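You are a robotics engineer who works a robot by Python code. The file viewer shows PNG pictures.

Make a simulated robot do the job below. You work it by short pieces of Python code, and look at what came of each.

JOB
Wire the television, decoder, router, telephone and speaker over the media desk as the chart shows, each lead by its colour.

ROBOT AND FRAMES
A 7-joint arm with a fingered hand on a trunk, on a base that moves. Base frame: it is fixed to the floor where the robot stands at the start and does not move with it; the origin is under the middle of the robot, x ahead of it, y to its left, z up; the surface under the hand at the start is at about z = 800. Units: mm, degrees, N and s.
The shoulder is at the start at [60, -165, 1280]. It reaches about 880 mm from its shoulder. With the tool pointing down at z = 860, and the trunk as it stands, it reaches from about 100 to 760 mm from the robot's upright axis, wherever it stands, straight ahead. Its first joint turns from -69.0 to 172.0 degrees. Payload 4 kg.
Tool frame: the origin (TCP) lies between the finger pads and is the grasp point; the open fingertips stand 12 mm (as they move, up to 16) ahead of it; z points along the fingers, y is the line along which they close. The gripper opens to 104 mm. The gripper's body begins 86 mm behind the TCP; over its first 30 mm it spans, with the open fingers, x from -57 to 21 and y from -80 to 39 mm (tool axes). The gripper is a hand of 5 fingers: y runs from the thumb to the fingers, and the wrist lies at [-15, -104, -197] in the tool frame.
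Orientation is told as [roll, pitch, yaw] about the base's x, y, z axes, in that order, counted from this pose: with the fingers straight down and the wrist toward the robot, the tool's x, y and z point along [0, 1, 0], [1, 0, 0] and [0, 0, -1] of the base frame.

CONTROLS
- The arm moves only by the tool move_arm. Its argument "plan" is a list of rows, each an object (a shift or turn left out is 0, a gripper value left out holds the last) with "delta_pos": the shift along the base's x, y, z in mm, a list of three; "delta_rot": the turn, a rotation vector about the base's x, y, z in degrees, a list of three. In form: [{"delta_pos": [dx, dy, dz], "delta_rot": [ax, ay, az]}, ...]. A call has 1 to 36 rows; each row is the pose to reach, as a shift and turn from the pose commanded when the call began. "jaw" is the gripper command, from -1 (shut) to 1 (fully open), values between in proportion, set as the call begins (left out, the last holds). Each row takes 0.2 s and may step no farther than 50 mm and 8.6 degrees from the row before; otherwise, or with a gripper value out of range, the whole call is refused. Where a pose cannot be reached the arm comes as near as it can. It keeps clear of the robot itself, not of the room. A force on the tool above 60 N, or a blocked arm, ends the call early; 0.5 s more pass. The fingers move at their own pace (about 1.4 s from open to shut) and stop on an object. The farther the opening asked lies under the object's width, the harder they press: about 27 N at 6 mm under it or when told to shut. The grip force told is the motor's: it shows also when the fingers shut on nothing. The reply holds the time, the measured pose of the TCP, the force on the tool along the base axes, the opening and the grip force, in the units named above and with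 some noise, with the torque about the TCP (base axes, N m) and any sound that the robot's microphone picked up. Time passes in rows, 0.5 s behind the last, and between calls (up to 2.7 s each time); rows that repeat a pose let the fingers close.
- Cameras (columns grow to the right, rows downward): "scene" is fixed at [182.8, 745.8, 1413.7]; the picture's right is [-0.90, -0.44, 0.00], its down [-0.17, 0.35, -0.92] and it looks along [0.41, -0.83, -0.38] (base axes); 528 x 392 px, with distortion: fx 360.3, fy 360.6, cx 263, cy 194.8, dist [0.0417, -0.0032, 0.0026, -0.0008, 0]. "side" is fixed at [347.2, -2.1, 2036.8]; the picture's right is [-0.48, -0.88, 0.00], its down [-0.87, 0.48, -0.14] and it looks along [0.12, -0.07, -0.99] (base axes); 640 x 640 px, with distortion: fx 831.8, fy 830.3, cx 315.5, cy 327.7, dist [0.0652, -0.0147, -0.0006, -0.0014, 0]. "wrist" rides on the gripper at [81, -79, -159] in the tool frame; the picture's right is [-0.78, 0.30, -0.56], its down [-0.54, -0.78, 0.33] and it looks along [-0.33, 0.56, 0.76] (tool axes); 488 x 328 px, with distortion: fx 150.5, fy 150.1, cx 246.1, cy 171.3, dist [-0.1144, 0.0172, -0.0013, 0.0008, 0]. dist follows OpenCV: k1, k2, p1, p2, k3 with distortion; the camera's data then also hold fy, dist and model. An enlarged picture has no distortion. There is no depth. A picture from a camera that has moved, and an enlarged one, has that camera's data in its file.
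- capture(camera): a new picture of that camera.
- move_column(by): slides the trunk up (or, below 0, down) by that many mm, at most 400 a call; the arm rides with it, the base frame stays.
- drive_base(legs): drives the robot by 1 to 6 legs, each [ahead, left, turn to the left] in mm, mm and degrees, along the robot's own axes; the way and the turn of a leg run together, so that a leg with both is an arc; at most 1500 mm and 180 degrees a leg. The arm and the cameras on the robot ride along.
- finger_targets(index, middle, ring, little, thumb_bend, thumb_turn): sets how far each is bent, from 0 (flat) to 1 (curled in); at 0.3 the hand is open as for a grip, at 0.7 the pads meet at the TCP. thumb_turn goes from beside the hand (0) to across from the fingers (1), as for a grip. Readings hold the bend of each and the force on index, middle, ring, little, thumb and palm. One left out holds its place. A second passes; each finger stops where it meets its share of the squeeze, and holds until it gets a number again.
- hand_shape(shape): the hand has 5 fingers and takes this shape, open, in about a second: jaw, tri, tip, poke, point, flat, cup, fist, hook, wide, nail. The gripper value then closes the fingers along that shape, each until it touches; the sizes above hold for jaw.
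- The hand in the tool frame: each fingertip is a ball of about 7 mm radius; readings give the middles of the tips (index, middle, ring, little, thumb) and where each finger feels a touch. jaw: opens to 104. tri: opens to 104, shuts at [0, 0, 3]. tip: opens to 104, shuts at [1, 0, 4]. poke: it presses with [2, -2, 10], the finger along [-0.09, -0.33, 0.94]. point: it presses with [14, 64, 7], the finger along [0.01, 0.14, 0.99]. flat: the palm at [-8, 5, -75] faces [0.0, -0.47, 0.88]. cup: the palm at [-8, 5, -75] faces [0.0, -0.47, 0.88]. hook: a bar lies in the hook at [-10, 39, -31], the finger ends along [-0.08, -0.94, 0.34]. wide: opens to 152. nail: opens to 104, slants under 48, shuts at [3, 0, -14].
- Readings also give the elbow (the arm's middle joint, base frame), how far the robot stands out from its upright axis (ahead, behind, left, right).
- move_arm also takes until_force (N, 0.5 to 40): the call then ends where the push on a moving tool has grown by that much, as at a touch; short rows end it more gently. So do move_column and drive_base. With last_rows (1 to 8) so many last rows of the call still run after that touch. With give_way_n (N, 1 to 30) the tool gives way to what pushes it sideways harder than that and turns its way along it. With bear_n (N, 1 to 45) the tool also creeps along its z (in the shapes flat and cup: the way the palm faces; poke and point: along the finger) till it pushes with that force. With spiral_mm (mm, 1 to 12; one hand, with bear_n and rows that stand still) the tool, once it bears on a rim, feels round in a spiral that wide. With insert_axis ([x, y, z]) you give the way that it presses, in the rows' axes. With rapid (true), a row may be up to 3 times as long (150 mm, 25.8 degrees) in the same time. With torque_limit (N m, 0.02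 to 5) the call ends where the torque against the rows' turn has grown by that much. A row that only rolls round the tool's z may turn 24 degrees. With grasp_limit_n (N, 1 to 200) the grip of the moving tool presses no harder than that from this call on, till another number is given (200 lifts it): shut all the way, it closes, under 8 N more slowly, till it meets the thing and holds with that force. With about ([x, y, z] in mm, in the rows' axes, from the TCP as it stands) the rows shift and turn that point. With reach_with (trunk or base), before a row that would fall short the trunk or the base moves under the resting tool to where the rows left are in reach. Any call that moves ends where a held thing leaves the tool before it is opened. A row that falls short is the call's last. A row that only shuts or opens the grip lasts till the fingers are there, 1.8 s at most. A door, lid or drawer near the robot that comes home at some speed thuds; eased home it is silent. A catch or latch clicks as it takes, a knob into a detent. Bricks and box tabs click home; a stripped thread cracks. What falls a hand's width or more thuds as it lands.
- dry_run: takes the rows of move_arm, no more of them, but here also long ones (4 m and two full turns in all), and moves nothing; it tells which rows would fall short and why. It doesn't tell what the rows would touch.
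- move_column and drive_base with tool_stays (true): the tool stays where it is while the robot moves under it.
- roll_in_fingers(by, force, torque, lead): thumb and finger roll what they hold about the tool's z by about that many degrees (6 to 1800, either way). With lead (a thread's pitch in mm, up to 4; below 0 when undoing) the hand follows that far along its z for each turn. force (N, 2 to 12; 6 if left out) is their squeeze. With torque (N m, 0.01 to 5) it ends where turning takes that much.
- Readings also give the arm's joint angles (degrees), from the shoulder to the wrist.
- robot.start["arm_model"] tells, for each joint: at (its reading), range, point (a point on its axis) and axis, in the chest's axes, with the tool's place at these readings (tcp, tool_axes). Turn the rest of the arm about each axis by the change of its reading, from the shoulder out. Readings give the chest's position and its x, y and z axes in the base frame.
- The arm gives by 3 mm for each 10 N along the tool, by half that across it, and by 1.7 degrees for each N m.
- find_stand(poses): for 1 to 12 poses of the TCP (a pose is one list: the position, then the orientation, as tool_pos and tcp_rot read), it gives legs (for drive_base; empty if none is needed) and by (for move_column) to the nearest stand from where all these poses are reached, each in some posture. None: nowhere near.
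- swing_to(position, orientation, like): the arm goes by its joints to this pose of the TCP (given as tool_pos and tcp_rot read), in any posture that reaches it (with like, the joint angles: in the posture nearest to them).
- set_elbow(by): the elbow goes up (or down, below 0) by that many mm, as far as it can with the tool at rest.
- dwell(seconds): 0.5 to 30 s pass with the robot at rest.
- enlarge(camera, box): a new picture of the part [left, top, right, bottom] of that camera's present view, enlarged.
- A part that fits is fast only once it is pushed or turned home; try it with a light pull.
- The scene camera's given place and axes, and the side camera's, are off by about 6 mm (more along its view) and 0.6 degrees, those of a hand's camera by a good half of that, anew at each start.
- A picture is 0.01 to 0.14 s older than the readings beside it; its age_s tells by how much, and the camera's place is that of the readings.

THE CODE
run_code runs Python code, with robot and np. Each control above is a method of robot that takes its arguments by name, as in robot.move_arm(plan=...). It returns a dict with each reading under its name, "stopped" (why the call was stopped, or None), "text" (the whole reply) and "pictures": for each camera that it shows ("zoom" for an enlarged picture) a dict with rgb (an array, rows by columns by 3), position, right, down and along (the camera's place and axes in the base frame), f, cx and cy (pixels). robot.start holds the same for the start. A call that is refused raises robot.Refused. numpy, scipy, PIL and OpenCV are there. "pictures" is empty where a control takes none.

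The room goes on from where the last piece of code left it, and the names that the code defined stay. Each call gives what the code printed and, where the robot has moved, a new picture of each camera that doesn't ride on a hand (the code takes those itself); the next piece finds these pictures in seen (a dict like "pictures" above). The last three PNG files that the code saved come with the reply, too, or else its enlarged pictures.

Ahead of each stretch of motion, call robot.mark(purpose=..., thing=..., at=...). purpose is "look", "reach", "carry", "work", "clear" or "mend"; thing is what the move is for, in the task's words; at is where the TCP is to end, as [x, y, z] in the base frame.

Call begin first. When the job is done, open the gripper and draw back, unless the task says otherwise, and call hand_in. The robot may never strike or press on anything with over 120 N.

Request:
begin()

```text
The code runs in /workdir/runs/start0.
time: 0.0
tool_pos: [502.1, -143.6, 1316.1]
tcp_rot: [0.1, 0.1, -0.1]
contact_force: [-0.7, -0.3, 0.1]
ft_torque: [-0.02, 0.01, -0.01]
finger_gap: 103.3
finger_force: 0.1
shape: jaw
bend: [0.3, 0.3, 0.3, 0.3, 0.3, 0.97]
finger forces: [0.0, 0.0, 0.0, 0.1, 0.0, 0.0]
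fingertips: [[6.5, 57.8, 3.5], [-10.3, 59.0, 3.9], [-27.4, 58.6, 0.2], [-42.9, 56.3, -18.9], [0.7, -59.2, 2.0]]
joint angles: [93.1, 43.2, -48.5, 110.7, -108.3, 113.0, -125.3]
elbow: [316.9, -386.0, 1306.2]
trunk travel left (down, up): [-775.0, 135.0]
robot x, y, heading: [-0.1, -1.2, -0.0]
stands out: [578.0, 240.0, 240.0, 470.0]
chest position: [3.0, -2.7, 1280.2]
chest axes: [[1.0, 0.0, -0.0025], [0.0, 1.0, 0.0026], [0.0025, -0.0026, 1.0]]
at 0 s; pictures: scene, side
```

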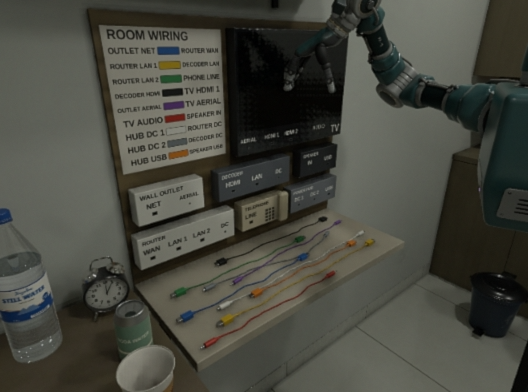

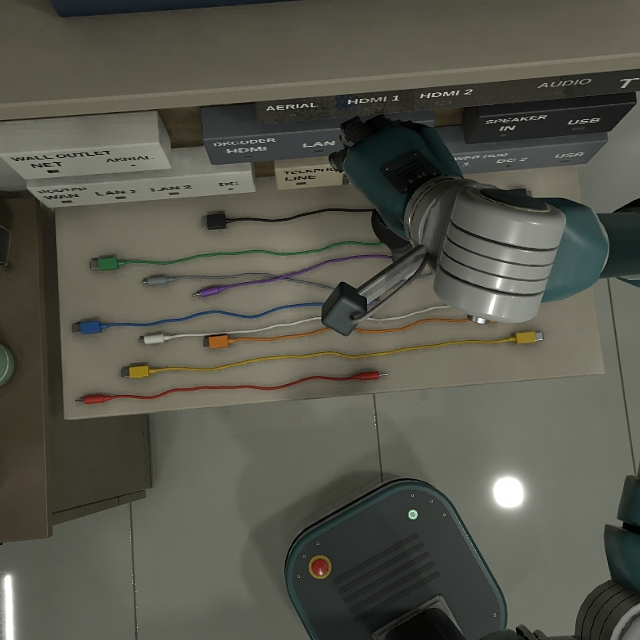

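```python
import numpy as np, cv2, os
from PIL import Image
print(robot.start.keys())
for k,v in robot.start.items():
    if k not in('pictures','text'): print(k, v)
for k,v in robot.start['pictures'].items():
    print(k,{a:b for a,b in v.items() if a!='rgb'})
def save(p,name): Image.fromarray(p['rgb']).save(name)
r=robot.enlarge(camera='scene',box=[90,15,240,180]); save(r['pictures']['zoom'],'a.png'); print(r['text'])
print({a:b for a,b in r['pictures']['zoom'].items() if a!='rgb'}, r['pictures']['zoom']['rgb'].shape)
r=robot.enlarge(camera='scene',box=[120,160,250,280]); save(r['pictures']['zoom'],'b.png')
r=robot.enlarge(camera='scene',box=[220,110,350,240]); save(r['pictures']['zoom'],'c.png')
```

```text
dict_keys(['stopped', 'text', 'time', 'tool_pos', 'tcp_rot', 'contact_force', 'ft_torque', 'finger_gap', 'finger_force', 'shape', 'bend', 'finger forces', 'fingertips', 'joint angles', 'elbow', 'trunk travel left (down, up)', 'robot x, y, heading', 'stands out', 'chest position', 'chest axes', 'pictures', 'arm_model'])
stopped None
time 0.0
tool_pos [502.1, -143.6, 1316.1]
tcp_rot [0.1, 0.1, -0.1]
contact_force [-0.7, -0.3, 0.1]
ft_torque [-0.02, 0.01, -0.01]
finger_gap 103.3
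finger_force 0.1
shape jaw
bend [0.3, 0.3, 0.3, 0.3, 0.3, 0.97]
finger forces [0.0, 0.0, 0.0, 0.1, 0.0, 0.0]
fingertips [[6.5, 57.8, 3.5], [-10.3, 59.0, 3.9], [-27.4, 58.6, 0.2], [-42.9, 56.3, -18.9], [0.7, -59.2, 2.0]]
joint angles [93.1, 43.2, -48.5, 110.7, -108.3, 113.0, -125.3]
elbow [316.9, -386.0, 1306.2]
trunk travel left (down, up) [-775.0, 135.0]
robot x, y, heading [-0.1, -1.2, -0.0]
stands out [578.0, 240.0, 240.0, 470.0]
chest position [3.0, -2.7, 1280.2]
chest axes [[1.0, 0.0, -0.0025], [0.0, 1.0, 0.0026], [0.0025, -0.0026, 1.0]]
arm_model {'at': [93.08, 43.23, -48.48, 110.72, -108.29, 113.01, -125.27], 'range': [[-66.0, 170.0], [-23.0, 147.0], [-147.0, 147.0], [2.0, 144.0], [-164.0, 164.0], [-115.0, 115.0], [-172.0, 172.0]], 'point': [[56.8, -91.6, 0.3], [56.8, -161.6, 0.5], [131.0, -231.5, 4.8], [313.6, -383.5, 28.8], [349.7, -315.2, 99.0], [390.3, -151.1, 236.0], [423.6, -151.3, 192.2]], 'axis': [[0.0, -1.0, 0.0026], [0.0563, -0.0026, -0.9984], [0.7274, -0.6849, 0.0428], [-0.4955, -0.4811, 0.7232], [0.1866, 0.7542, 0.6296], [-0.65, 0.5753, -0.4965], [0.6051, -0.0035, -0.7961]], 'slides': [False, False, False, False, False, False, False], 'tcp': [495.5, -137.0, 39.1], 'tool_axes': [[0.0, 1.0, -0.0044], [1.0, 0.0, 0.0041], [0.0041, -0.0044, -1.0]]}
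scene {'position': array([ 182.8,  745.8, 1413.7]), 'right': array([-0.8974, -0.4411,  0.    ]), 'down': array([-0.1697,  0.3452, -0.923 ]), 'along': array([ 0.4072, -0.8284, -0.3847]), 'f': 360.3, 'cx': 263.0, 'cy': 194.8, 'fy': 360.6, 'dist': array([ 0.0417, -0.0032,  0.0026, -0.0008,  0.    ]), 'model': 'radial', 'age_s': 0.057}
wrist {'position': array([ 424.2,  -61.5, 1474.7]), 'right': array([ 0.2967, -0.7766,  0.5558]), 'down': array([-0.777 , -0.5346, -0.3322]), 'along': array([ 0.5551, -0.3333, -0.762 ]), 'f': 150.5, 'cx': 246.1, 'cy': 171.3, 'fy': 150.1, 'dist': array([-0.1144,  0.0172, -0.0013,  0.0008,  0.    ]), 'model': 'radial', 'age_s': 0.041}
side {'position': array([ 347.2,   -2.1, 2036.8]), 'right': array([-0.48  , -0.8773,  0.    ]), 'down': array([-0.8686,  0.4752, -0.1405]), 'along': array([ 0.1232, -0.0674, -0.9901]), 'f': 831.8, 'cx': 315.5, 'cy': 327.7, 'fy': 830.3, 'dist': array([ 0.0652, -0.0147, -0.0006, -0.0014,  0.    ]), 'model': 'radial', 'age_s': 0.045}
2.40 times; it has an f, cx and cy of its own
{'position': array([ 182.8,  745.8, 1413.7]), 'right': array([-0.8974, -0.4411,  0.    ]), 'down': array([-0.1697,  0.3452, -0.923 ]), 'along': array([ 0.4072, -0.8284, -0.3847]), 'f': 864.5, 'cx': 496.6, 'cy': 428.1, 'age_s': 0.057} (393, 528, 3)
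at 0 s; pictures: a.png, b.png, c.png
```

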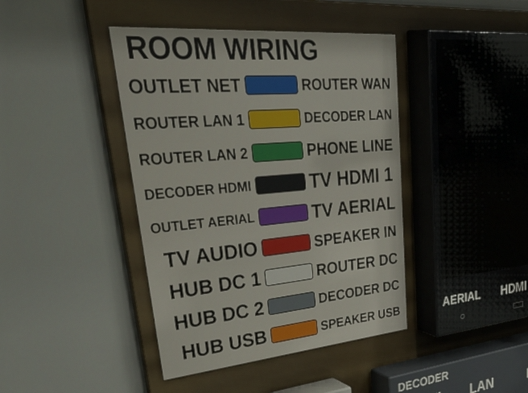

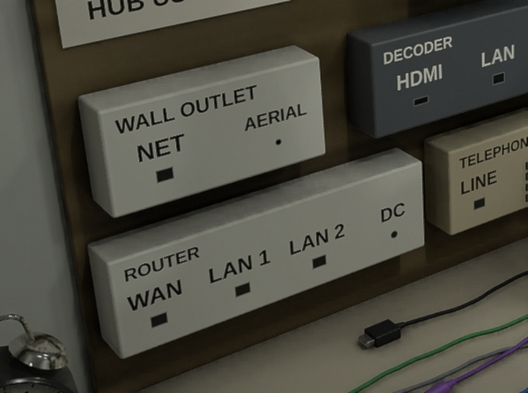

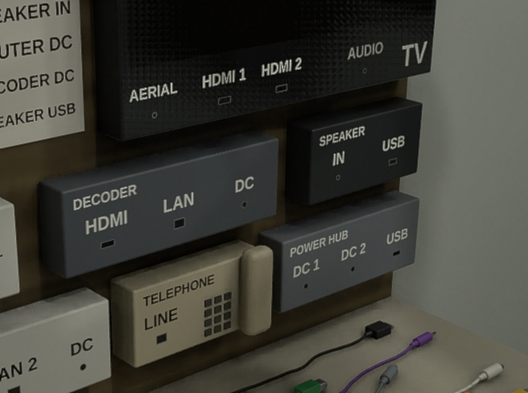

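```python
import time
Z={}
def zoom(cam,box,name=None):
    r=robot.enlarge(camera=cam,box=box); p=r['pictures']['zoom']
    if name: save(p,name); Z[name]=p
    return p
zoom('side',[50,190,280,420],'a.png')
zoom('side',[0,90,330,220],'b.png')
zoom('scene',[160,205,390,360],'c.png')
```

```text
at 0 s; pictures: a.png, b.png, c.png
```

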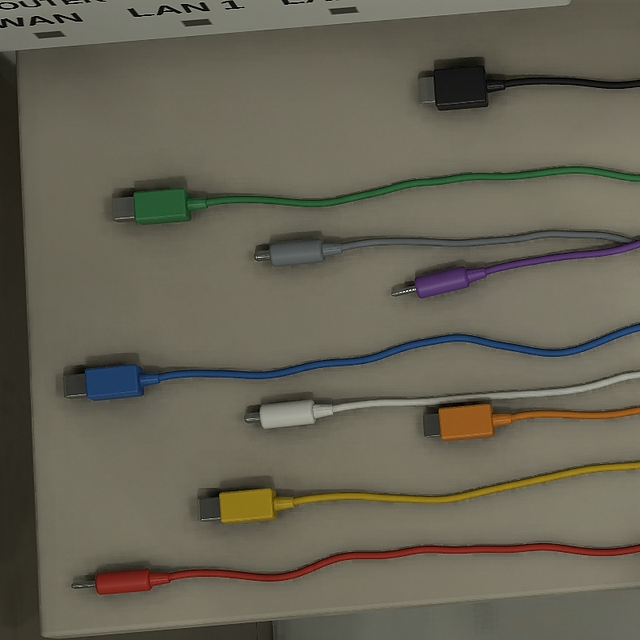

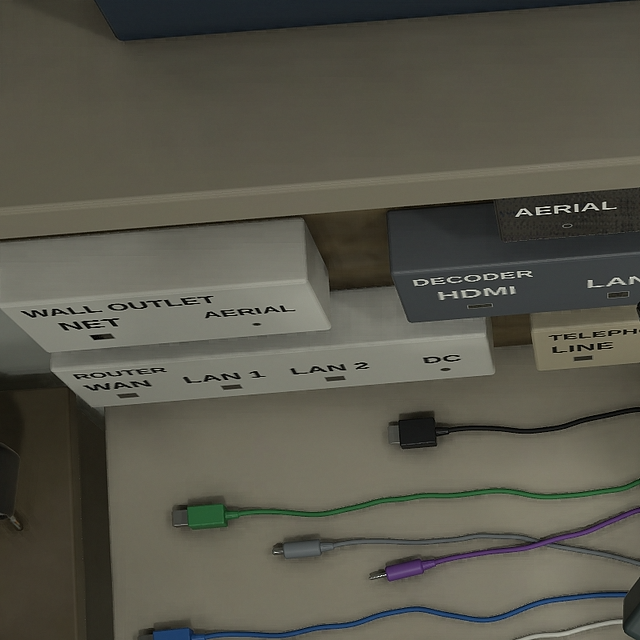

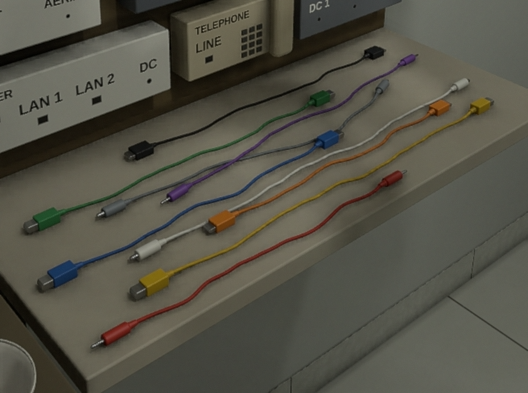

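```python
r=robot.capture(camera='wrist'); p=r['pictures']['wrist']; 
Image.fromarray(p['rgb']).resize((976,656),Image.LANCZOS).save('a.png')
zoom('side',[320,60,640,380],'b.png')
zoom('side',[60,240,160,340],'c.png')
print(r['text'])
```

```text
taken
at 0 s; pictures: a.png, b.png, c.png
```

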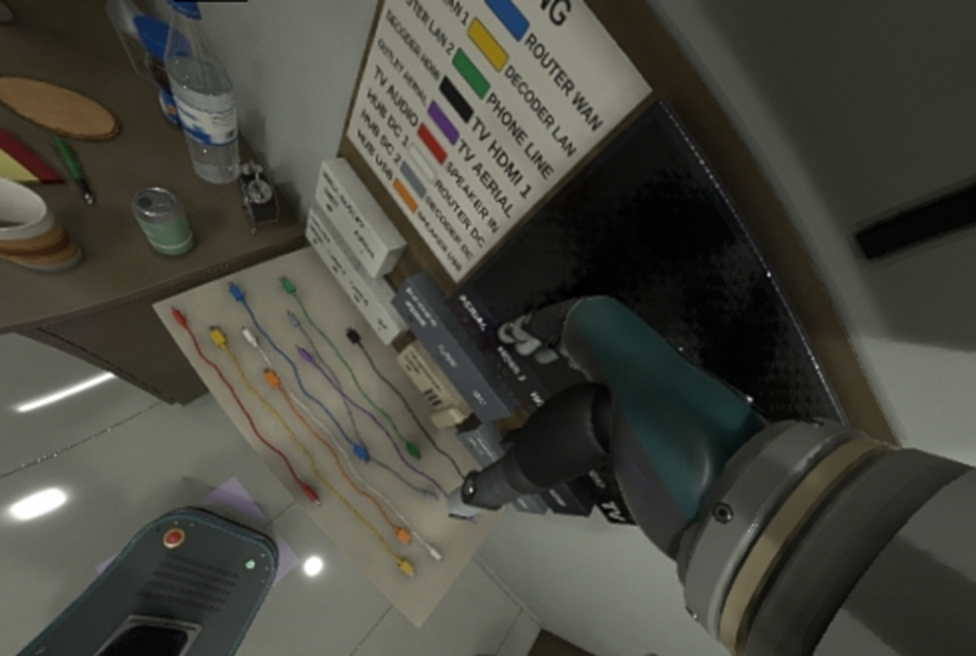

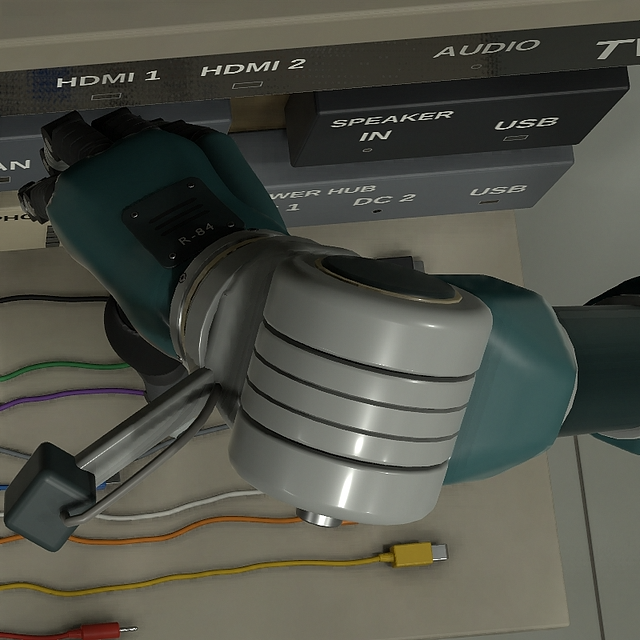

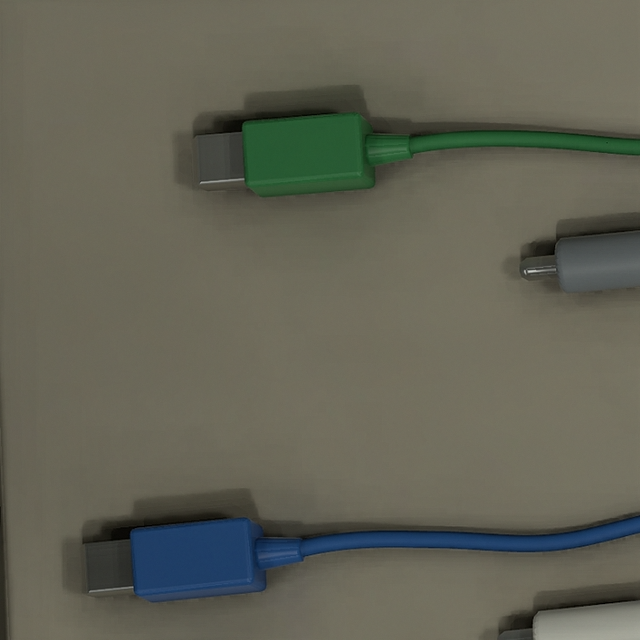

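```python
def camR(p): 
    R=np.array([p['right'],p['down'],p['along']],float)
    u,s,vt=np.linalg.svd(R); return u@vt
def ray(p,u,v):
    f=p['f']; fy=p.get('fy',f)
    if p.get('dist') is not None:
        K=np.array([[f,0,p['cx']],[0,fy,p['cy']],[0,0,1.]])
        crit=(cv2.TERM_CRITERIA_COUNT|cv2.TERM_CRITERIA_EPS,100,1e-9)
        x,y=cv2.undistortPointsIter(np.array([[[u,v]]],float),K,np.array(p['dist'],float),None,None,crit)[0,0]
    else: x,y=(u-p['cx'])/f,(v-p['cy'])/fy
    d=camR(p).T@np.array([x,y,1.]); return np.array(p['position'],float),d/np.linalg.norm(d)
def proj(p,X):
    X=np.atleast_2d(np.array(X,float)); c=(X-np.array(p['position']))@camR(p).T
    x=c[:,0]/c[:,2]; y=c[:,1]/c[:,2]
    if p.get('dist') is not None:
        k1,k2,p1,p2,k3=p['dist']; r2=x*x+y*y; rad=1+k1*r2+k2*r2**2+k3*r2**3
        x,y=x*rad+2*p1*x*y+p2*(r2+2*x*x), y*rad+p1*(r2+2*y*y)+2*p2*x*y
    o=np.stack([p['f']*x+p['cx'],p.get('fy',p['f'])*y+p['cy']],1)
    return o[0] if len(o)==1 else o
def tri(rays):
    A=np.zeros((3,3));b=np.zeros(3)
    for o,d in rays:
        M=np.eye(3)-np.outer(d,d);A+=M;b+=M@o
    X=np.linalg.solve(A,b)
    return X,[float(np.linalg.norm(np.cross(X-o,d))) for o,d in rays]
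def hit(r,n,c):
    o,d=r; n=np.array(n,float); return o+d*(c-n@o)/(n@d)
np.set_printoptions(precision=2,suppress=True,linewidth=160)
S0=robot.start['pictures']
sc,sd=S0['scene'],S0['side']
rough={'NET':((153,214),(52.5,171)),'OAER':((190,204),(133,165)),'WAN':((152,258),(65,201)),'LAN1':((179,249),(119,197)),'LAN2':((203,240),(173,193)),'RDC':((226.5,231),(229.5,188))}
for k,(a,b) in rough.items():
    print(k,tri([ray(sc,*a),ray(sd,*b)]))
for k,(a,b) in {'deskFL':((198,373),(63,418)),'deskFR':((404,243),(605,373))}.items():
    print(k,tri([ray(sc,*a),ray(sd,*b)]))
```

```text
NET (array([ 806.4 ,  121.65, 1013.96]), [3.4339114613945214, 3.433911461394506])
OAER (array([ 763.51,   28.39, 1013.47]), [5.802627109213645, 5.802627109213597])
WAN (array([812.7 , 140.18, 892.34]), [4.842011729261707, 4.842011729261721])
LAN1 (array([781.22,  70.82, 890.58]), [6.427437899713515, 6.4274378997131905])
LAN2 (array([749.84,   1.49, 891.11]), [6.6335384777108395, 6.633538477710823])
RDC (array([716.59, -72.16, 892.85]), [7.670348130618394, 7.670348130618379])
deskFL (array([558.07, 305.05, 779.88]), [7.135359738834525, 7.135359738834485])
deskFR (array([ 230.8 , -435.34,  785.71]), [3.653561255161497, 3.6535612551615064])
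at 0 s; pictures: none, as the robot has not moved
```

```python
zoom('scene',[265,0,395,110],'a.png')
zoom('scene',[165,275,253,355],'b.png')
zoom('scene',[300,205,388,285],'c.png')
```

```text
at 0 s; pictures: a.png, b.png, c.png
```

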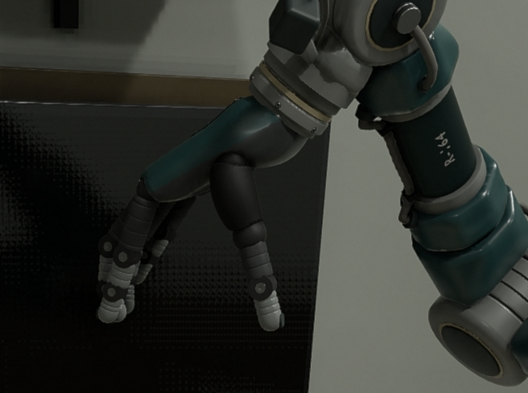

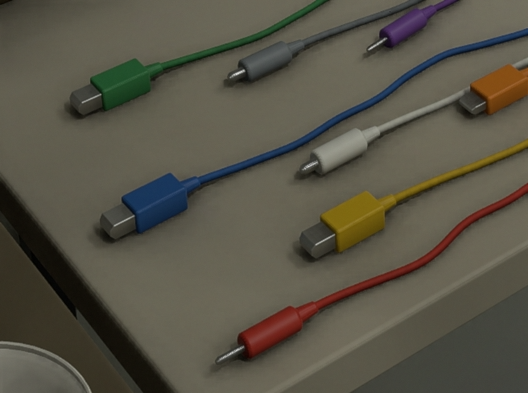

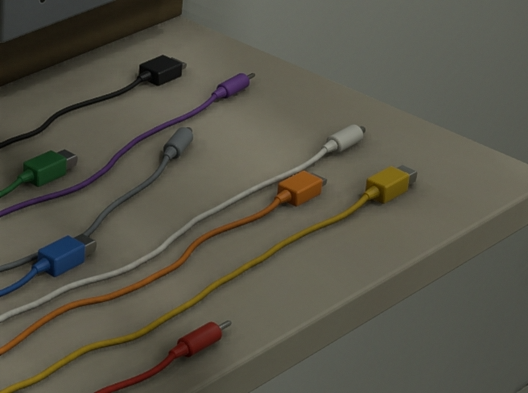

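```python
socks={'NET':((153,214),(52.5,171)),'OAER':((190,204),(133,165)),'WAN':((152,258),(65,201)),'LAN1':((179,249),(119,197)),'LAN2':((203,240),(173,193)),'RDC':((226.5,231),(229.5,188)),
'DHDMI':((234,190.5),(247.5,157)),'DLAN':((257.5,184),(318,151.5)),'DDC':((279,177.5),None),'LINE':((251.5,221.5),(300,184)),
'TAER':((249,148),(292,115)),'HDMI1':((272,143),(373,108)),'HDMI2':((291,139),(443,102.5)),'AUDIO':((318,133.5),(558,93.5)),
'SIN':((309.5,168.5),(503.5,135)),'SUSB':((327.5,163.5),(578,129)),'DC1':((299,204),None),'DC2':((314.5,199),(508.5,165.5)),'HUSB':((328.5,193.5),(564,160.5))}
def zoom_at(cam,u,v,k=6):
    w,h={'scene':(528,392),'side':(640,640),'wrist':(488,328)}[cam]
    w/=k;h/=k
    return zoom(cam,[u-w/2,v-h/2,u+w/2,v+h/2])
def crop(p,uv,half=40,scale=3,mark=None):
    u,v=uv
    M=np.array([[scale,0,half*scale-u*scale],[0,scale,half*scale-v*scale]],float)
    im=cv2.warpAffine(p['rgb'],M,(2*half*scale,2*half*scale),flags=cv2.INTER_CUBIC)
    return im
def sheet(ims,ncol,name):
    h,w=ims[0].shape[:2]; n=len(ims); nr=(n+ncol-1)//ncol
    S=np.zeros((nr*h,ncol*w,3),np.uint8)
    for i,im in enumerate(ims): S[i//ncol*h:(i//ncol+1)*h,i%ncol*w:(i%ncol+1)*w]=im
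    Image.fromarray(S).save(name)
SZ={}
for ci,(cam,P) in enumerate((('scene',sc),('side',sd))):
    ims=[]
    for k,v in socks.items():
        if v[ci] is None: continue
        p=zoom_at(cam,*v[ci]); o,d=ray(P,*v[ci]); uv=proj(p,o+d*1000)
        SZ[k,cam]=(p,uv)
        im=crop(p,uv,40,3); im=(255*(im/255.)**0.6).astype(np.uint8)
        cv2.drawMarker(im,(120,120),(255,0,0),cv2.MARKER_CROSS,10,1)
        cv2.putText(im,k,(3,230),0,0.6,(255,255,0),2); ims.append(im)
    sheet(ims,5,cam+'.png')
print(p['f'],p['rgb'].shape)
```

```text
Traceback (most recent call last):
  File "code6", line 25, in <module>
    p=zoom_at(cam,*v[ci]); o,d=ray(P,*v[ci]); uv=proj(p,o+d*1000)
  File "code6", line 9, in zoom_at
    return zoom(cam,[u-w/2,v-h/2,u+w/2,v+h/2])
  File "code2", line 5, in zoom
    r=robot.enlarge(camera=cam,box=box); p=r['pictures']['zoom']
Refused: -0.8333333333333357 is not a number from 0 to 640
at 0 s; pictures: scene.png
```

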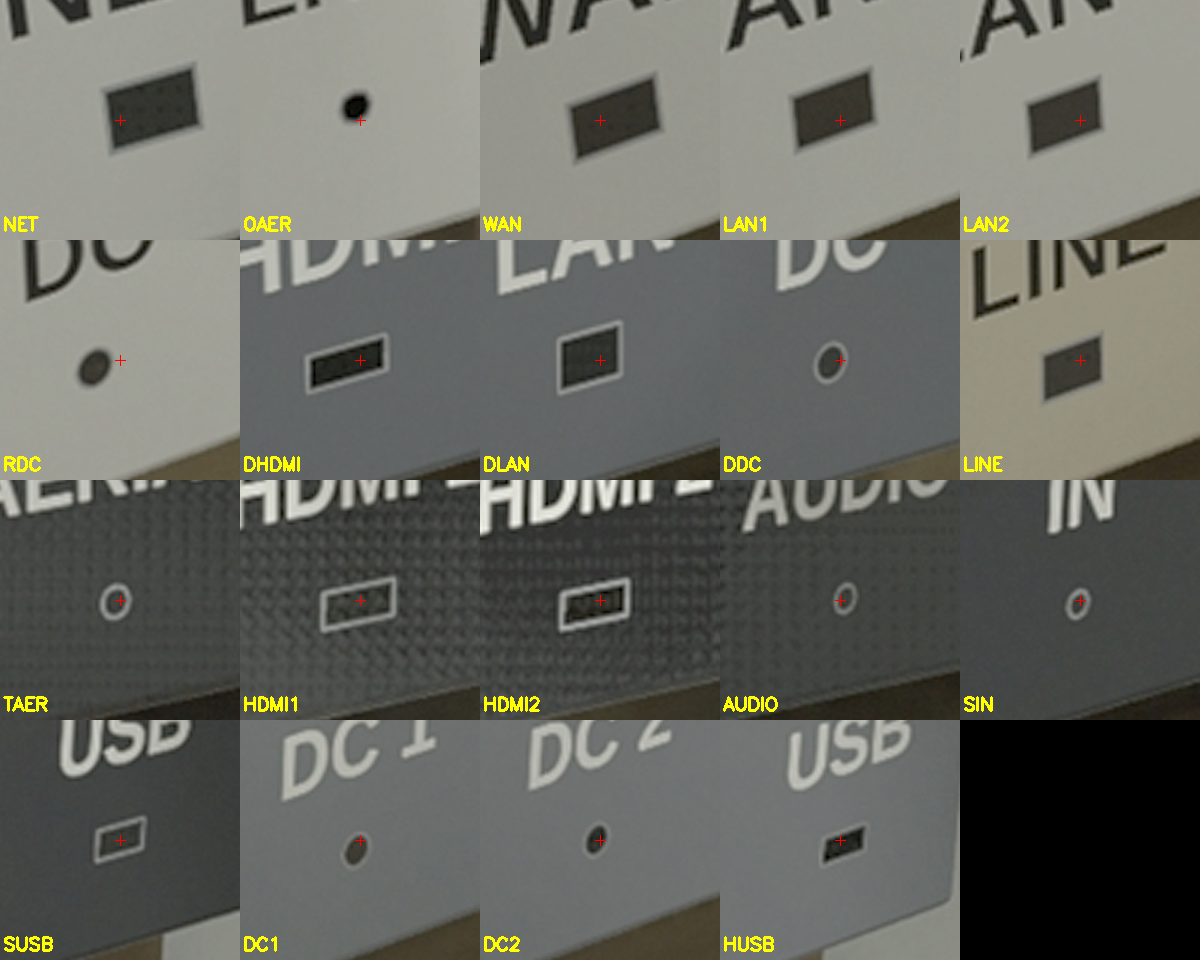

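```python
def zoom_at(cam,u,v,k=6):
    W,H={'scene':(528,392),'side':(640,640),'wrist':(488,328)}[cam]
    w=W/k;h=H/k
    l=min(max(u-w/2,0),W-w); t=min(max(v-h/2,0),H-h)
    return zoom(cam,[float(l),float(t),float(min(l+w,W)),float(min(t+h,H))])
for ci,(cam,P) in enumerate((('scene',sc),('side',sd))):
    if ci==0: continue
    ims=[]
    for k,v in socks.items():
        if v[ci] is None: continue
        p=zoom_at(cam,*v[ci]); o,d=ray(P,*v[ci]); uv=proj(p,o+d*1000)
        SZ[k,cam]=(p,uv)
        im=crop(p,uv,60,2); im=(255*(im/255.)**0.6).astype(np.uint8)
        cv2.drawMarker(im,(120,120),(255,0,0),cv2.MARKER_CROSS,10,1)
        cv2.putText(im,k,(3,230),0,0.6,(255,255,0),2); ims.append(im)
    sheet(ims,5,cam+'.png')
print(p['f'],p['rgb'].shape)
```

```text
5013.9 (640, 640, 3)
at 0 s; pictures: side.png
```

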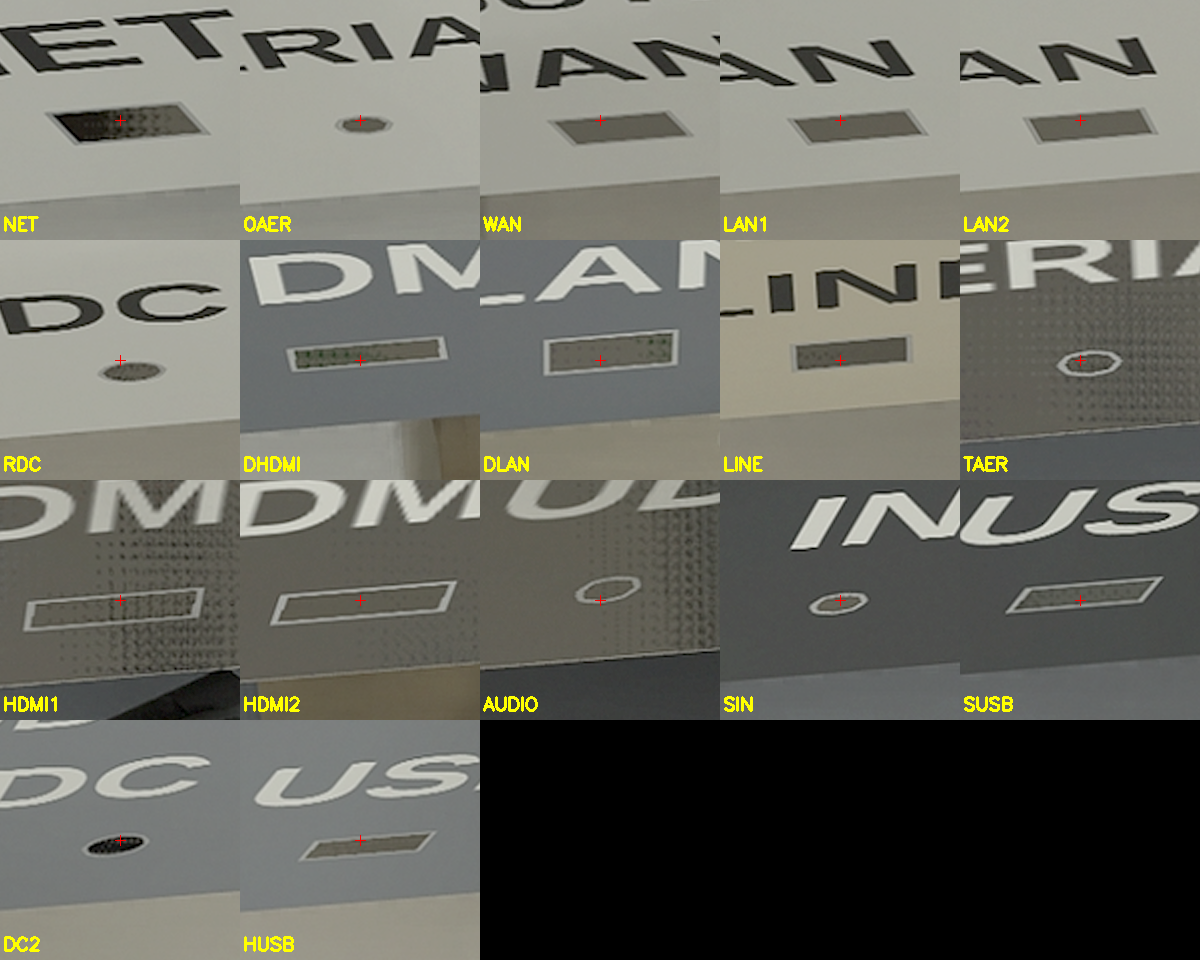

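```python
scn={'NET':(153,108.5),'OAER':(355,106.5),'WAN':(615.5,117.7),'LAN1':(833.5,109.7),'LAN2':(1065.2,116.7),'RDC':(94,367.5),'DHDMI':(347.2,363.5),'DLAN':(590,357.5),'DDC':(830.5,362),'LINE':(1072.7,368.5),'TAER':(116,601.5),'HDMI1':(358.2,604.2),'HDMI2':(594.5,604.2),'AUDIO':(845.5,598.5),'SIN':(1078,604),'SUSB':(120,839.7),'DC1':(356,850),'DC2':(596.5,839.5),'HUSB':(843.5,844)}
sdn={'NET':(128.2,123.5),'OAER':(363.5,125),'WAN':(621.2,128.7),'LAN1':(857.5,127.2),'LAN2':(1091,126),'RDC':(132,371.5),'DHDMI':(367.2,354.2),'DLAN':(611,352.5),'LINE':(851.5,353.5),'TAER':(1089.5,363),'HDMI1':(113.5,609),'HDMI2':(363.7,603.5),'AUDIO':(608,590),'SIN':(838.5,603.5),'SUSB':(1084.5,595),'DC2':(116,844.5),'HUSB':(368,845.5)}
OBS={}  # (name,cam)-> direction in camera axes
def camdir(p,u,v): return camR(p)@ray(p,u,v)[1]
for cam,D,s in (('scene',scn,3),('side',sdn,2)):
    for k,(x,y) in D.items():
        p,uv=SZ[k,cam]; u=uv[0]+(x%240-120)/s; v=uv[1]+(y%240-120)/s
        OBS[k,cam]=camdir(p,u,v)
def oray(k,cam,P): return np.array(P['position']),camR(P).T@OBS[k,cam]
for k in sdn:
    X,e=tri([oray(k,'scene',sc),oray(k,'side',sd)]); print(k,X,round(e[0],1))
from scipy.spatial.transform import Rotation as Rot
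R0=np.array([[0,1,0],[1,0,0],[0,0,-1.]]).T
def toolR(rpy): return Rot.from_euler('xyz',rpy,degrees=True).as_matrix()@R0
st=robot.start
tips=np.array(st['fingertips'])@toolR(st['tcp_rot']).T+st['tool_pos']
print(tips, proj(sc,tips), proj(sd,tips))
p=zoom_at('scene',310,75); im=p['rgb'].copy(); im=cv2.resize((255*(im/255.)**0.6).astype(np.uint8),None,fx=2,fy=2,interpolation=cv2.INTER_CUBIC)
for t in proj(p,tips): cv2.circle(im,(int(t[0]*2),int(t[1]*2)),int(2*7*p['f']/950),(255,0,0),1)
Image.fromarray(im).save('a.png'); Z['h_sc']=p
p=zoom_at('side',375,160,5); im=p['rgb'].copy(); im=(255*(im/255.)**0.6).astype(np.uint8)
for t in proj(p,tips): cv2.circle(im,(int(t[0]),int(t[1])),int(7*p['f']/750),(255,0,0),1)
Image.fromarray(im).save('b.png'); Z['h_sd']=p
```

```text
NET [ 803.25  120.02 1016.24] 4.9
OAER [ 762.88   28.68 1015.62] 4.8
WAN [810.83 138.61 892.27] 4.6
LAN1 [780.75  70.16 891.6 ] 4.7
LAN2 [750.47   1.49 890.96] 4.7
RDC [718.32 -71.82 890.32] 4.8
DHDMI [ 704.31 -104.23 1014.52] 5.0
DLAN [ 667.81 -186.93 1013.89] 5.1
LINE [ 677.63 -163.54  889.5 ] 4.9
TAER [ 680.21 -159.75 1133.91] 5.3
HDMI1 [ 643.73 -242.56 1133.28] 5.3
HDMI2 [ 611.2  -316.28 1132.88] 5.4
AUDIO [ 558.17 -436.19 1132.13] 5.7
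SIN [ 572.26 -403.32 1012.36] 5.5
SUSB [ 533.6  -491.1  1011.76] 5.7
DC2 [ 557.89 -435.23  887.27] 5.4
HUSB [ 525.32 -509.04  886.76] 5.5
[[ 559.91 -137.19 1312.51]
 [ 561.08 -154.   1312.08]
 [ 560.65 -171.1  1315.75]
 [ 558.36 -186.63 1334.83]
 [ 442.9  -142.79 1314.2 ]] [[282.94  87.16]
 [285.08  86.67]
 [287.8   84.59]
 [291.05  76.53]
 [328.07  88.46]] [[333.66 164.79]
 [349.3  155.23]
 [366.31 145.4 ]
 [384.36 131.61]
 [403.05 273.01]]
at 0 s; pictures: a.png, b.png
```

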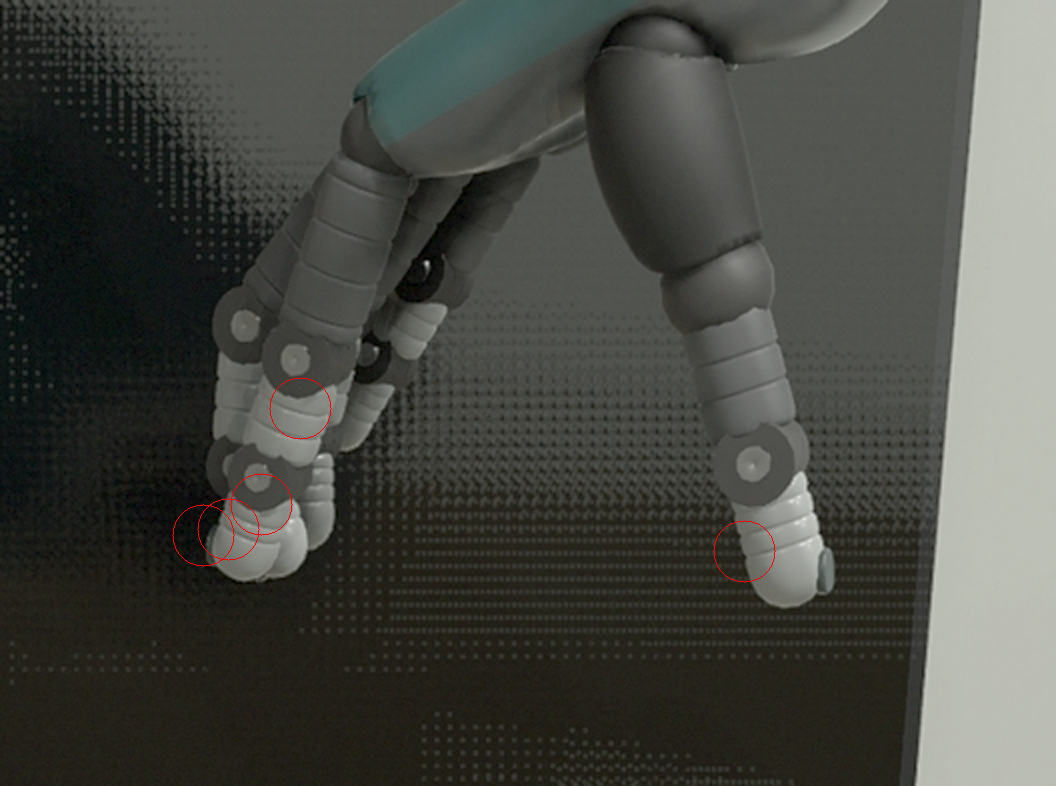

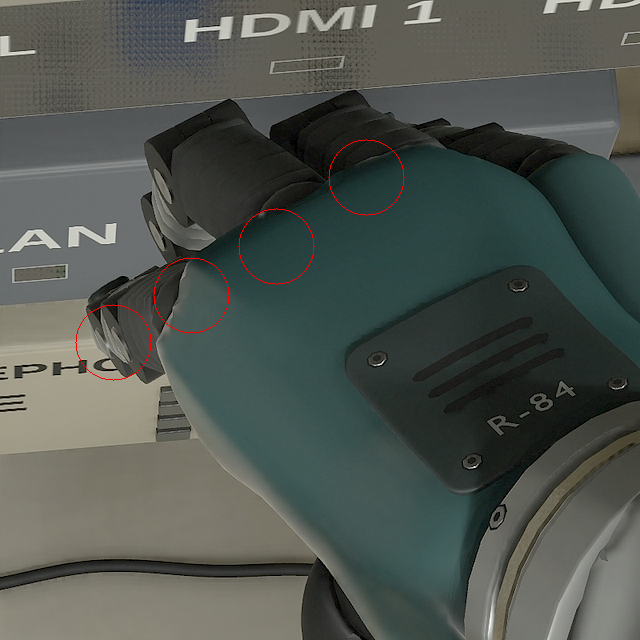

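```python
r=robot.capture(camera='wrist'); pw=r['pictures']['wrist']; print({a:b for a,b in pw.items() if a!='rgb'}); print(r.keys())
X0={k:tri([oray(k,'scene',sc),oray(k,'side',sd)])[0] for k in sdn}
ims=[];WZ={}
for k in ['NET','OAER','WAN','LAN1','LAN2','RDC','DHDMI','DLAN','LINE','TAER','HDMI1']:
    uv0=proj(pw,X0[k]); p=zoom_at('wrist',*uv0); uv=proj(p,X0[k]); WZ[k]=(p,uv)
    im=crop(p,uv,30,4); im=(255*(im/255.)**0.6).astype(np.uint8)
    cv2.drawMarker(im,(120,120),(255,0,0),cv2.MARKER_CROSS,10,1)
    cv2.putText(im,k,(3,230),0,0.6,(255,255,0),2); ims.append(im)
sheet(ims,4,'a.png')
uv0=proj(pw,tips)
p=zoom_at('wrist',*uv0[0]); im=cv2.resize((255*(p['rgb']/255.)**0.6).astype(np.uint8),None,fx=2,fy=2,interpolation=cv2.INTER_CUBIC)
for t,T in zip(proj(p,tips),tips): cv2.circle(im,(int(t[0]*2),int(t[1]*2)),int(2*7*p['f']/np.linalg.norm(T-p['position'])),(255,0,0),1)
Image.fromarray(im).save('b.png'); Z['h_w0']=p
p=zoom_at('wrist',*uv0[4]); im=cv2.resize((255*(p['rgb']/255.)**0.6).astype(np.uint8),None,fx=2,fy=2,interpolation=cv2.INTER_CUBIC)
for t,T in zip(proj(p,tips),tips): cv2.circle(im,(int(t[0]*2),int(t[1]*2)),int(2*7*p['f']/np.linalg.norm(T-p['position'])),(255,0,0),1)
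Image.fromarray(im).save('c.png'); Z['h_w4']=p
print({a:b for a,b in p.items() if a!='rgb'})
```

```text
{'position': array([ 424.2,  -61.5, 1474.7]), 'right': array([ 0.3 , -0.78,  0.56]), 'down': array([-0.78, -0.53, -0.33]), 'along': array([ 0.56, -0.33, -0.76]), 'f': 150.5, 'cx': 246.1, 'cy': 171.3, 'fy': 150.1, 'dist': array([-0.11,  0.02, -0.  ,  0.  ,  0.  ]), 'model': 'radial', 'age_s': 0.041}
dict_keys(['stopped', 'text', 'taken', 'pictures'])
{'position': array([ 424.2,  -61.5, 1474.7]), 'right': array([ 0.3 , -0.78,  0.56]), 'down': array([-0.78, -0.53, -0.33]), 'along': array([ 0.56, -0.33, -0.76]), 'f': 786.5, 'cx': 351.1, 'cy': -252.2, 'age_s': 0.041}
at 0 s; pictures: a.png, b.png, c.png
```

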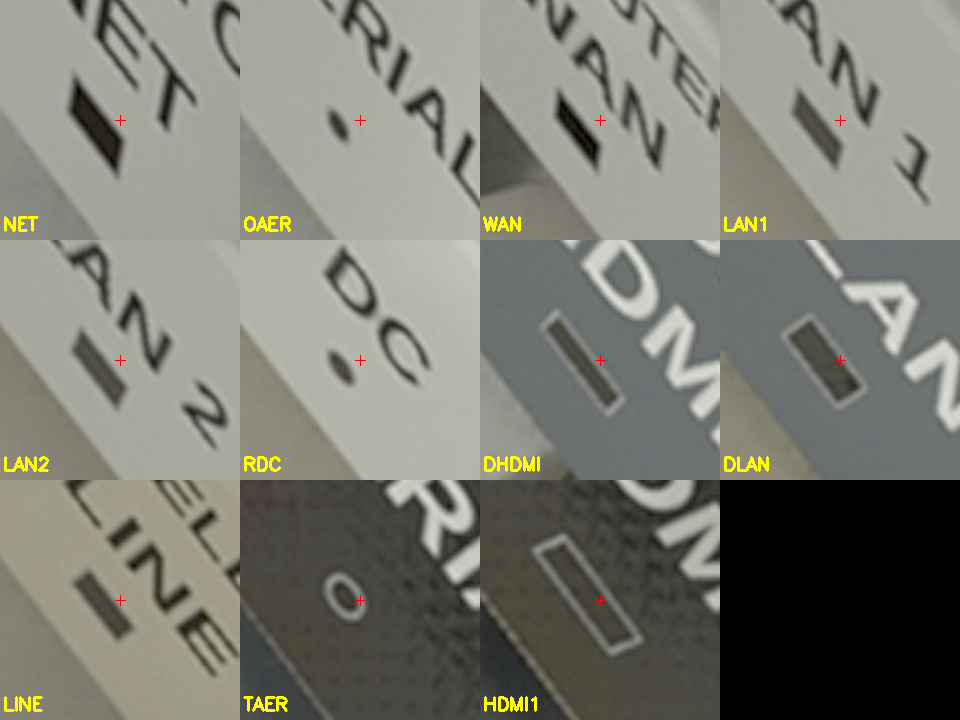

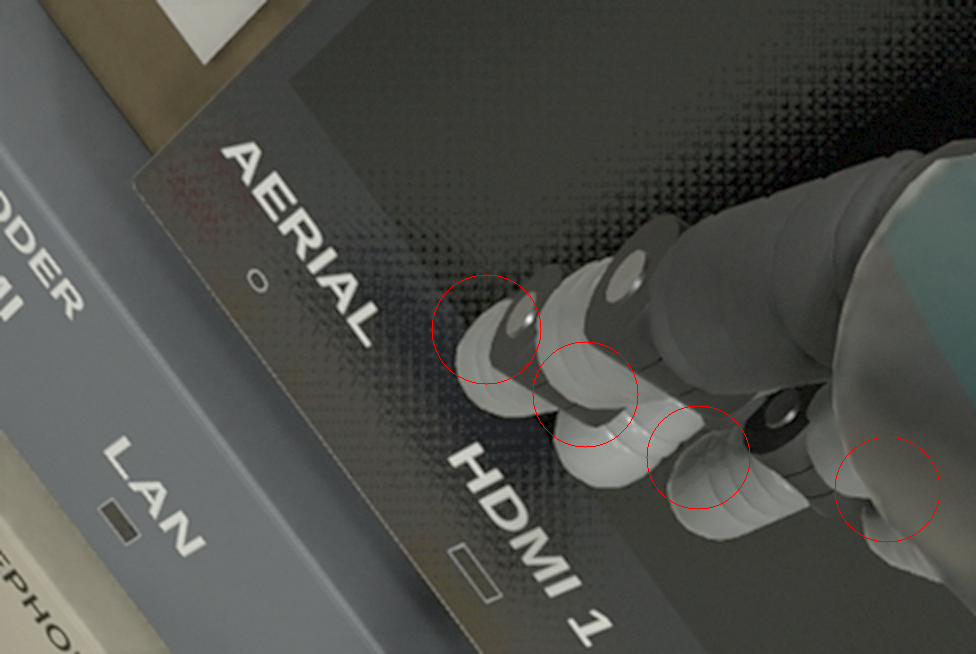

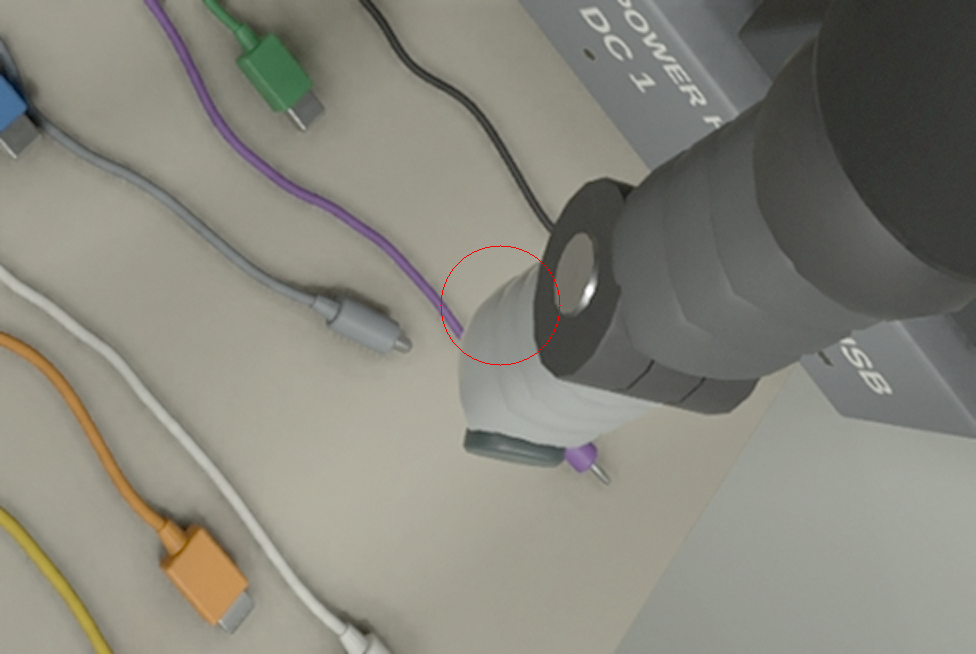

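```python
from scipy.optimize import least_squares
wn={'NET':(96.5,127.5),'OAER':(338.5,125.5),'WAN':(578,131.7),'LAN1':(817.2,129.2),'LAN2':(99.5,369.7),'RDC':(341.5,367.5),'DHDMI':(582.7,363.2),'DLAN':(824.5,361.5),'LINE':(103.5,605.2),'TAER':(345,598),'HDMI1':(587.5,595.2)}
# general observation list: (point name, camera, given position, given R, direction in camera axes, sigma rad)
OB=[]
def addobs(k,cam,p,u,v,sig):
    OB.append((k,cam,np.array(p['position'],float),camR(p),camdir(p,u,v),sig))
for (k,cam),d in OBS.items():
    P={'scene':sc,'side':sd}[cam]; OB.append((k,cam,np.array(P['position']),camR(P),d,{'scene':0.0002,'side':0.00012}[cam]))
for k,(x,y) in wn.items():
    p,uv=WZ[k]; addobs(k,'wrist',p,uv[0]+(x%240-120)/4,uv[1]+(y%240-120)/4,0.0005)
KN={'i0':(tips[0],1.2),'t0':(tips[4],1.5),'m0':(tips[1],1.5)}
addobs('i0','scene',Z['h_sc'],248/2,549/2,0.0006); addobs('t0','scene',Z['h_sc'],786/2,574/2,0.0006)
addobs('i0','wrist',Z['h_w0'],513/2,360/2,0.002); addobs('m0','wrist',Z['h_w0'],609/2,433/2,0.002); addobs('t0','wrist',Z['h_w4'],524/2,372/2,0.003)
addobs('DC1','wrist',Z['h_w4'],588.5/2,54/2,0.0006); addobs('HUSB','wrist',Z['h_w4'],825/2,357/2,0.003)
rows={0:['WAN','LAN1','LAN2','RDC','LINE','DC1','DC2','HUSB'],1:['NET','OAER','DHDMI','DLAN','DDC','SIN','SUSB'],2:['TAER','HDMI1','HDMI2','AUDIO']}
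rowof={k:r for r,l in rows.items() for k in l}; SN=list(rowof)
def BA(verbose=True):
    free=sorted({o[0] for o in OB if o[0] not in rowof})
    th0=np.radians(-23.8); n0=np.array([np.cos(th0),np.sin(th0),0]); u0=np.array([np.sin(th0),-np.cos(th0),0])
    x0=[0]*18+[th0,685,890,1014,1133]+[float(hit(oray(k,'scene',sc),n0,685)@u0) for k in SN]
    for k in free:
        x0+=list(KN[k][0]) if k in KN else list(tri([(o[2],o[3].T@o[4]) for o in OB if o[0]==k])[0])
    ci={'scene':0,'side':6,'wrist':12}
    def pts(x):
        th=x[18]; n=np.array([np.cos(th),np.sin(th),0]); u=np.array([np.sin(th),-np.cos(th),0])
        P={k:n*x[19]+u*x[23+i]+np.array([0,0,x[20+rowof[k]]]) for i,k in enumerate(SN)}
        b=23+len(SN)
        for i,k in enumerate(free): P[k]=x[b+3*i:b+3*i+3]
        return P
    def res(x):
        P=pts(x); out=[]
        dR={c:Rot.from_rotvec(x[i+3:i+6]).as_matrix() for c,i in ci.items()}
        for k,c,pos,R,d,sig in OB:
            i=ci[c]; q=dR[c].T@(R@(P[k]-pos)-x[i:i+3]); q=q/np.linalg.norm(q)
            out+=list((q-d)/sig)
        for c,i in ci.items():
            s=0.6 if c=='wrist' else 1
            out+=list(x[i:i+3]/(s*np.array([4,4,7.])))+list(x[i+3:i+6]/np.radians(0.45*s))
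        for k in free:
            if k in KN: out+=list((P[k]-KN[k][0])/KN[k][1])
        for f in EXTRA: out+=list(f(x,P))
        return np.array(out)
    s=least_squares(res,np.array(x0,float),x_scale='jac',loss='soft_l1',f_scale=2.0)
    x=s.x; cov=np.linalg.pinv(s.jac.T@s.jac); sd_=np.sqrt(np.diag(cov))
    global CAL,PT,TH,N_,U_,FACE
    CAL={c:(x[i:i+3].copy(),Rot.from_rotvec(x[i+3:i+6]).as_matrix()) for c,i in ci.items()}
    PT=pts(x); TH=x[18]; N_=np.array([np.cos(TH),np.sin(TH),0]); U_=np.array([np.sin(TH),-np.cos(TH),0]); FACE=x[19]
    if verbose:
        for c,i in ci.items(): print(c,x[i:i+3],np.degrees(x[i+3:i+6]),'+-',sd_[i:i+3],np.degrees(sd_[i+3:i+6]))
        print('heading',np.degrees(TH),np.degrees(sd_[18]),'face',x[19:23],sd_[19:23])
        print({k:round(float(x[23+i]),1) for i,k in enumerate(SN)},sd_[23:26])
        r=res(x)[:3*len(OB)].reshape(-1,3); e=np.linalg.norm(r,axis=1)
        print('rms',np.sqrt((e**2).mean()),[(OB[i][0],OB[i][1],round(e[i],1)) for i in np.argsort(-e)[:6]])
    return x
EXTRA=[]
xb=BA()
def fix(p,cam):
    dp,dR=CAL[cam]; R=camR(p); q=dict(p); q['position']=np.array(p['position'])+R.T@dp; R2=dR.T@R
    q['right'],q['down'],q['along']=R2; return q
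def toB(X): X=np.array(X,float); return np.stack([X@U_,X@N_-FACE,X[...,2]],-1)   # (right, into the board from the face, up)
def frB(b): b=np.array(b,float); return b[...,0:1]*U_+(b[...,1:2]+FACE)*N_+b[...,2:3]*np.array([0,0,1.])
for k,(a,b) in {'deskFL':((198,373),(63,418)),'deskFR':((404,243),(605,373))}.items():
    X,e=tri([ray(fix(sc,'scene'),*a),ray(fix(sd,'side'),*b)]); print(k,toB(X),e)
```

```text
scene [ 0.72 -2.13 -4.33] [-0.01 -0.54 -0.26] +- [2.77 2.11 5.13] [0.09 0.15 0.1 ]
side [-2.02  2.8   6.12] [ 0.06 -0.03  0.02] +- [1.52 1.32 4.1 ] [0.04 0.1  0.17]
wrist [-3.47 -3.63  1.68] [0.24 0.31 0.17] +- [0.88 0.9  1.49] [0.12 0.1  0.14]
heading -23.853810049213315 0.17713140048955703 face [ 686.59  891.51 1016.2  1135.9 ] [1.53 2.93 2.22 1.62]
{'WAN': -459.8, 'LAN1': -385.1, 'LAN2': -310.1, 'RDC': -230.4, 'LINE': -130.5, 'DC1': 83.8, 'DC2': 163.8, 'HUSB': 243.6, 'NET': -439.7, 'OAER': -340.0, 'DHDMI': -195.3, 'DLAN': -105.5, 'DDC': -15.6, 'SIN': 128.9, 'SUSB': 223.6, 'TAER': -135.2, 'HDMI1': -45.5, 'HDMI2': 34.4, 'AUDIO': 163.9} [2.9  2.63 2.41]
rms 0.5067969220263827 [('i0', 'scene', np.float64(1.3)), ('i0', 'wrist', np.float64(1.1)), ('t0', 'wrist', np.float64(0.9)), ('RDC', 'side', np.float64(0.9)), ('RDC', 'wrist', np.float64(0.8)), ('HUSB', 'wrist', np.float64(0.8))]
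deskFL [-507.93 -298.32  778.41] [4.637169260006961, 4.637169260007134]
deskFR [ 295.26 -297.39  792.59] [0.23260133146000417, 0.2326013314599984]
at 0 s; pictures: none, as the robot has not moved
```

```python
def zoom_pts(cam,Xs,P=None,margin=6,kmax=6):
    """enlarged, corrected picture that holds the given base-frame points"""
    if P is None: P={'scene':sc,'side':sd}.get(cam) or robot.capture(camera='wrist')['pictures']['wrist']
    W,H={'scene':(528,392),'side':(640,640),'wrist':(488,328)}[cam]
    uv=np.atleast_2d(proj(fix(P,cam),Xs)); lo=uv.min(0)-margin; hi=uv.max(0)+margin
    k=min(kmax,W/(hi[0]-lo[0]),H/(hi[1]-lo[1])); k=max(k,1.01); c=(lo+hi)/2
    p=zoom_at(cam,c[0],c[1],k); q=fix(p,cam); q['raw']=p; q['cam']=cam; return q
def rect(p,o,e1,e2,w,h,s):
    """picture of the plane o + a e1 + b e2 (a to the right, b up), centred on o, s px per mm"""
    a,b=np.meshgrid((np.arange(int(w*s))-w*s/2)/s,-(np.arange(int(h*s))-h*s/2)/s)
    X=np.array(o)+a.reshape(-1,1)*e1+b.reshape(-1,1)*e2
    uv=proj(p,X).astype(np.float32)
    return cv2.remap(p['rgb'],uv[:,0].reshape(a.shape),uv[:,1].reshape(a.shape),cv2.INTER_CUBIC)
def gam(im,g=0.65): return (255*(im/255.)**g).astype(np.uint8)
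def grid(im,c1,c2,s,step=10,lab=True):
    h,w=im.shape[:2]; ov=im.copy()
    for a in np.arange(np.ceil((c1-w/2/s)/step)*step,c1+w/2/s,step):
        x=int(round(w/2+(a-c1)*s)); cv2.line(ov,(x,0),(x,h),(0,255,255),1)
    for b in np.arange(np.ceil((c2-h/2/s)/step)*step,c2+h/2/s,step):
        y=int(round(h/2-(b-c2)*s)); cv2.line(ov,(0,y),(w,y),(0,255,255),1)
    im=cv2.addWeighted(im,0.75,ov,0.25,0)
    if lab:
        for a in np.arange(np.ceil((c1-w/2/s)/step)*step,c1+w/2/s,step):
            cv2.putText(im,'%d'%a,(int(round(w/2+(a-c1)*s))-14,11),0,0.36,(255,255,0),1)
        for b in np.arange(np.ceil((c2-h/2/s)/step)*step,c2+h/2/s,step):
            cv2.putText(im,'%d'%b,(0,int(round(h/2-(b-c2)*s))+4),0,0.36,(255,255,0),1)
    return im
EZ=np.array([0,0,1.])
def deskmap(z=795,name='a.png',cams=('side','scene'),s=1.5):
    out=[]
    for cam in cams:
        acc=np.zeros((int(380*s),int(880*s),3),np.uint8)
        for j,uc in enumerate((-440,-220,0,220)):
            o=frB([uc,-140,z]); C=[o+a*U_+b*N_ for a in(-110,110) for b in(-190,190)]
            p=zoom_pts(cam,C,margin=2); im=rect(p,o,U_,N_,220,380,s)
            acc[:,j*im.shape[1]:(j+1)*im.shape[1]]=im
        out.append(grid(gam(acc),-110,-140,s,50))
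    Image.fromarray(np.vstack(out)).save(name)
deskmap()
```

```text
at 0 s; pictures: a.png
```

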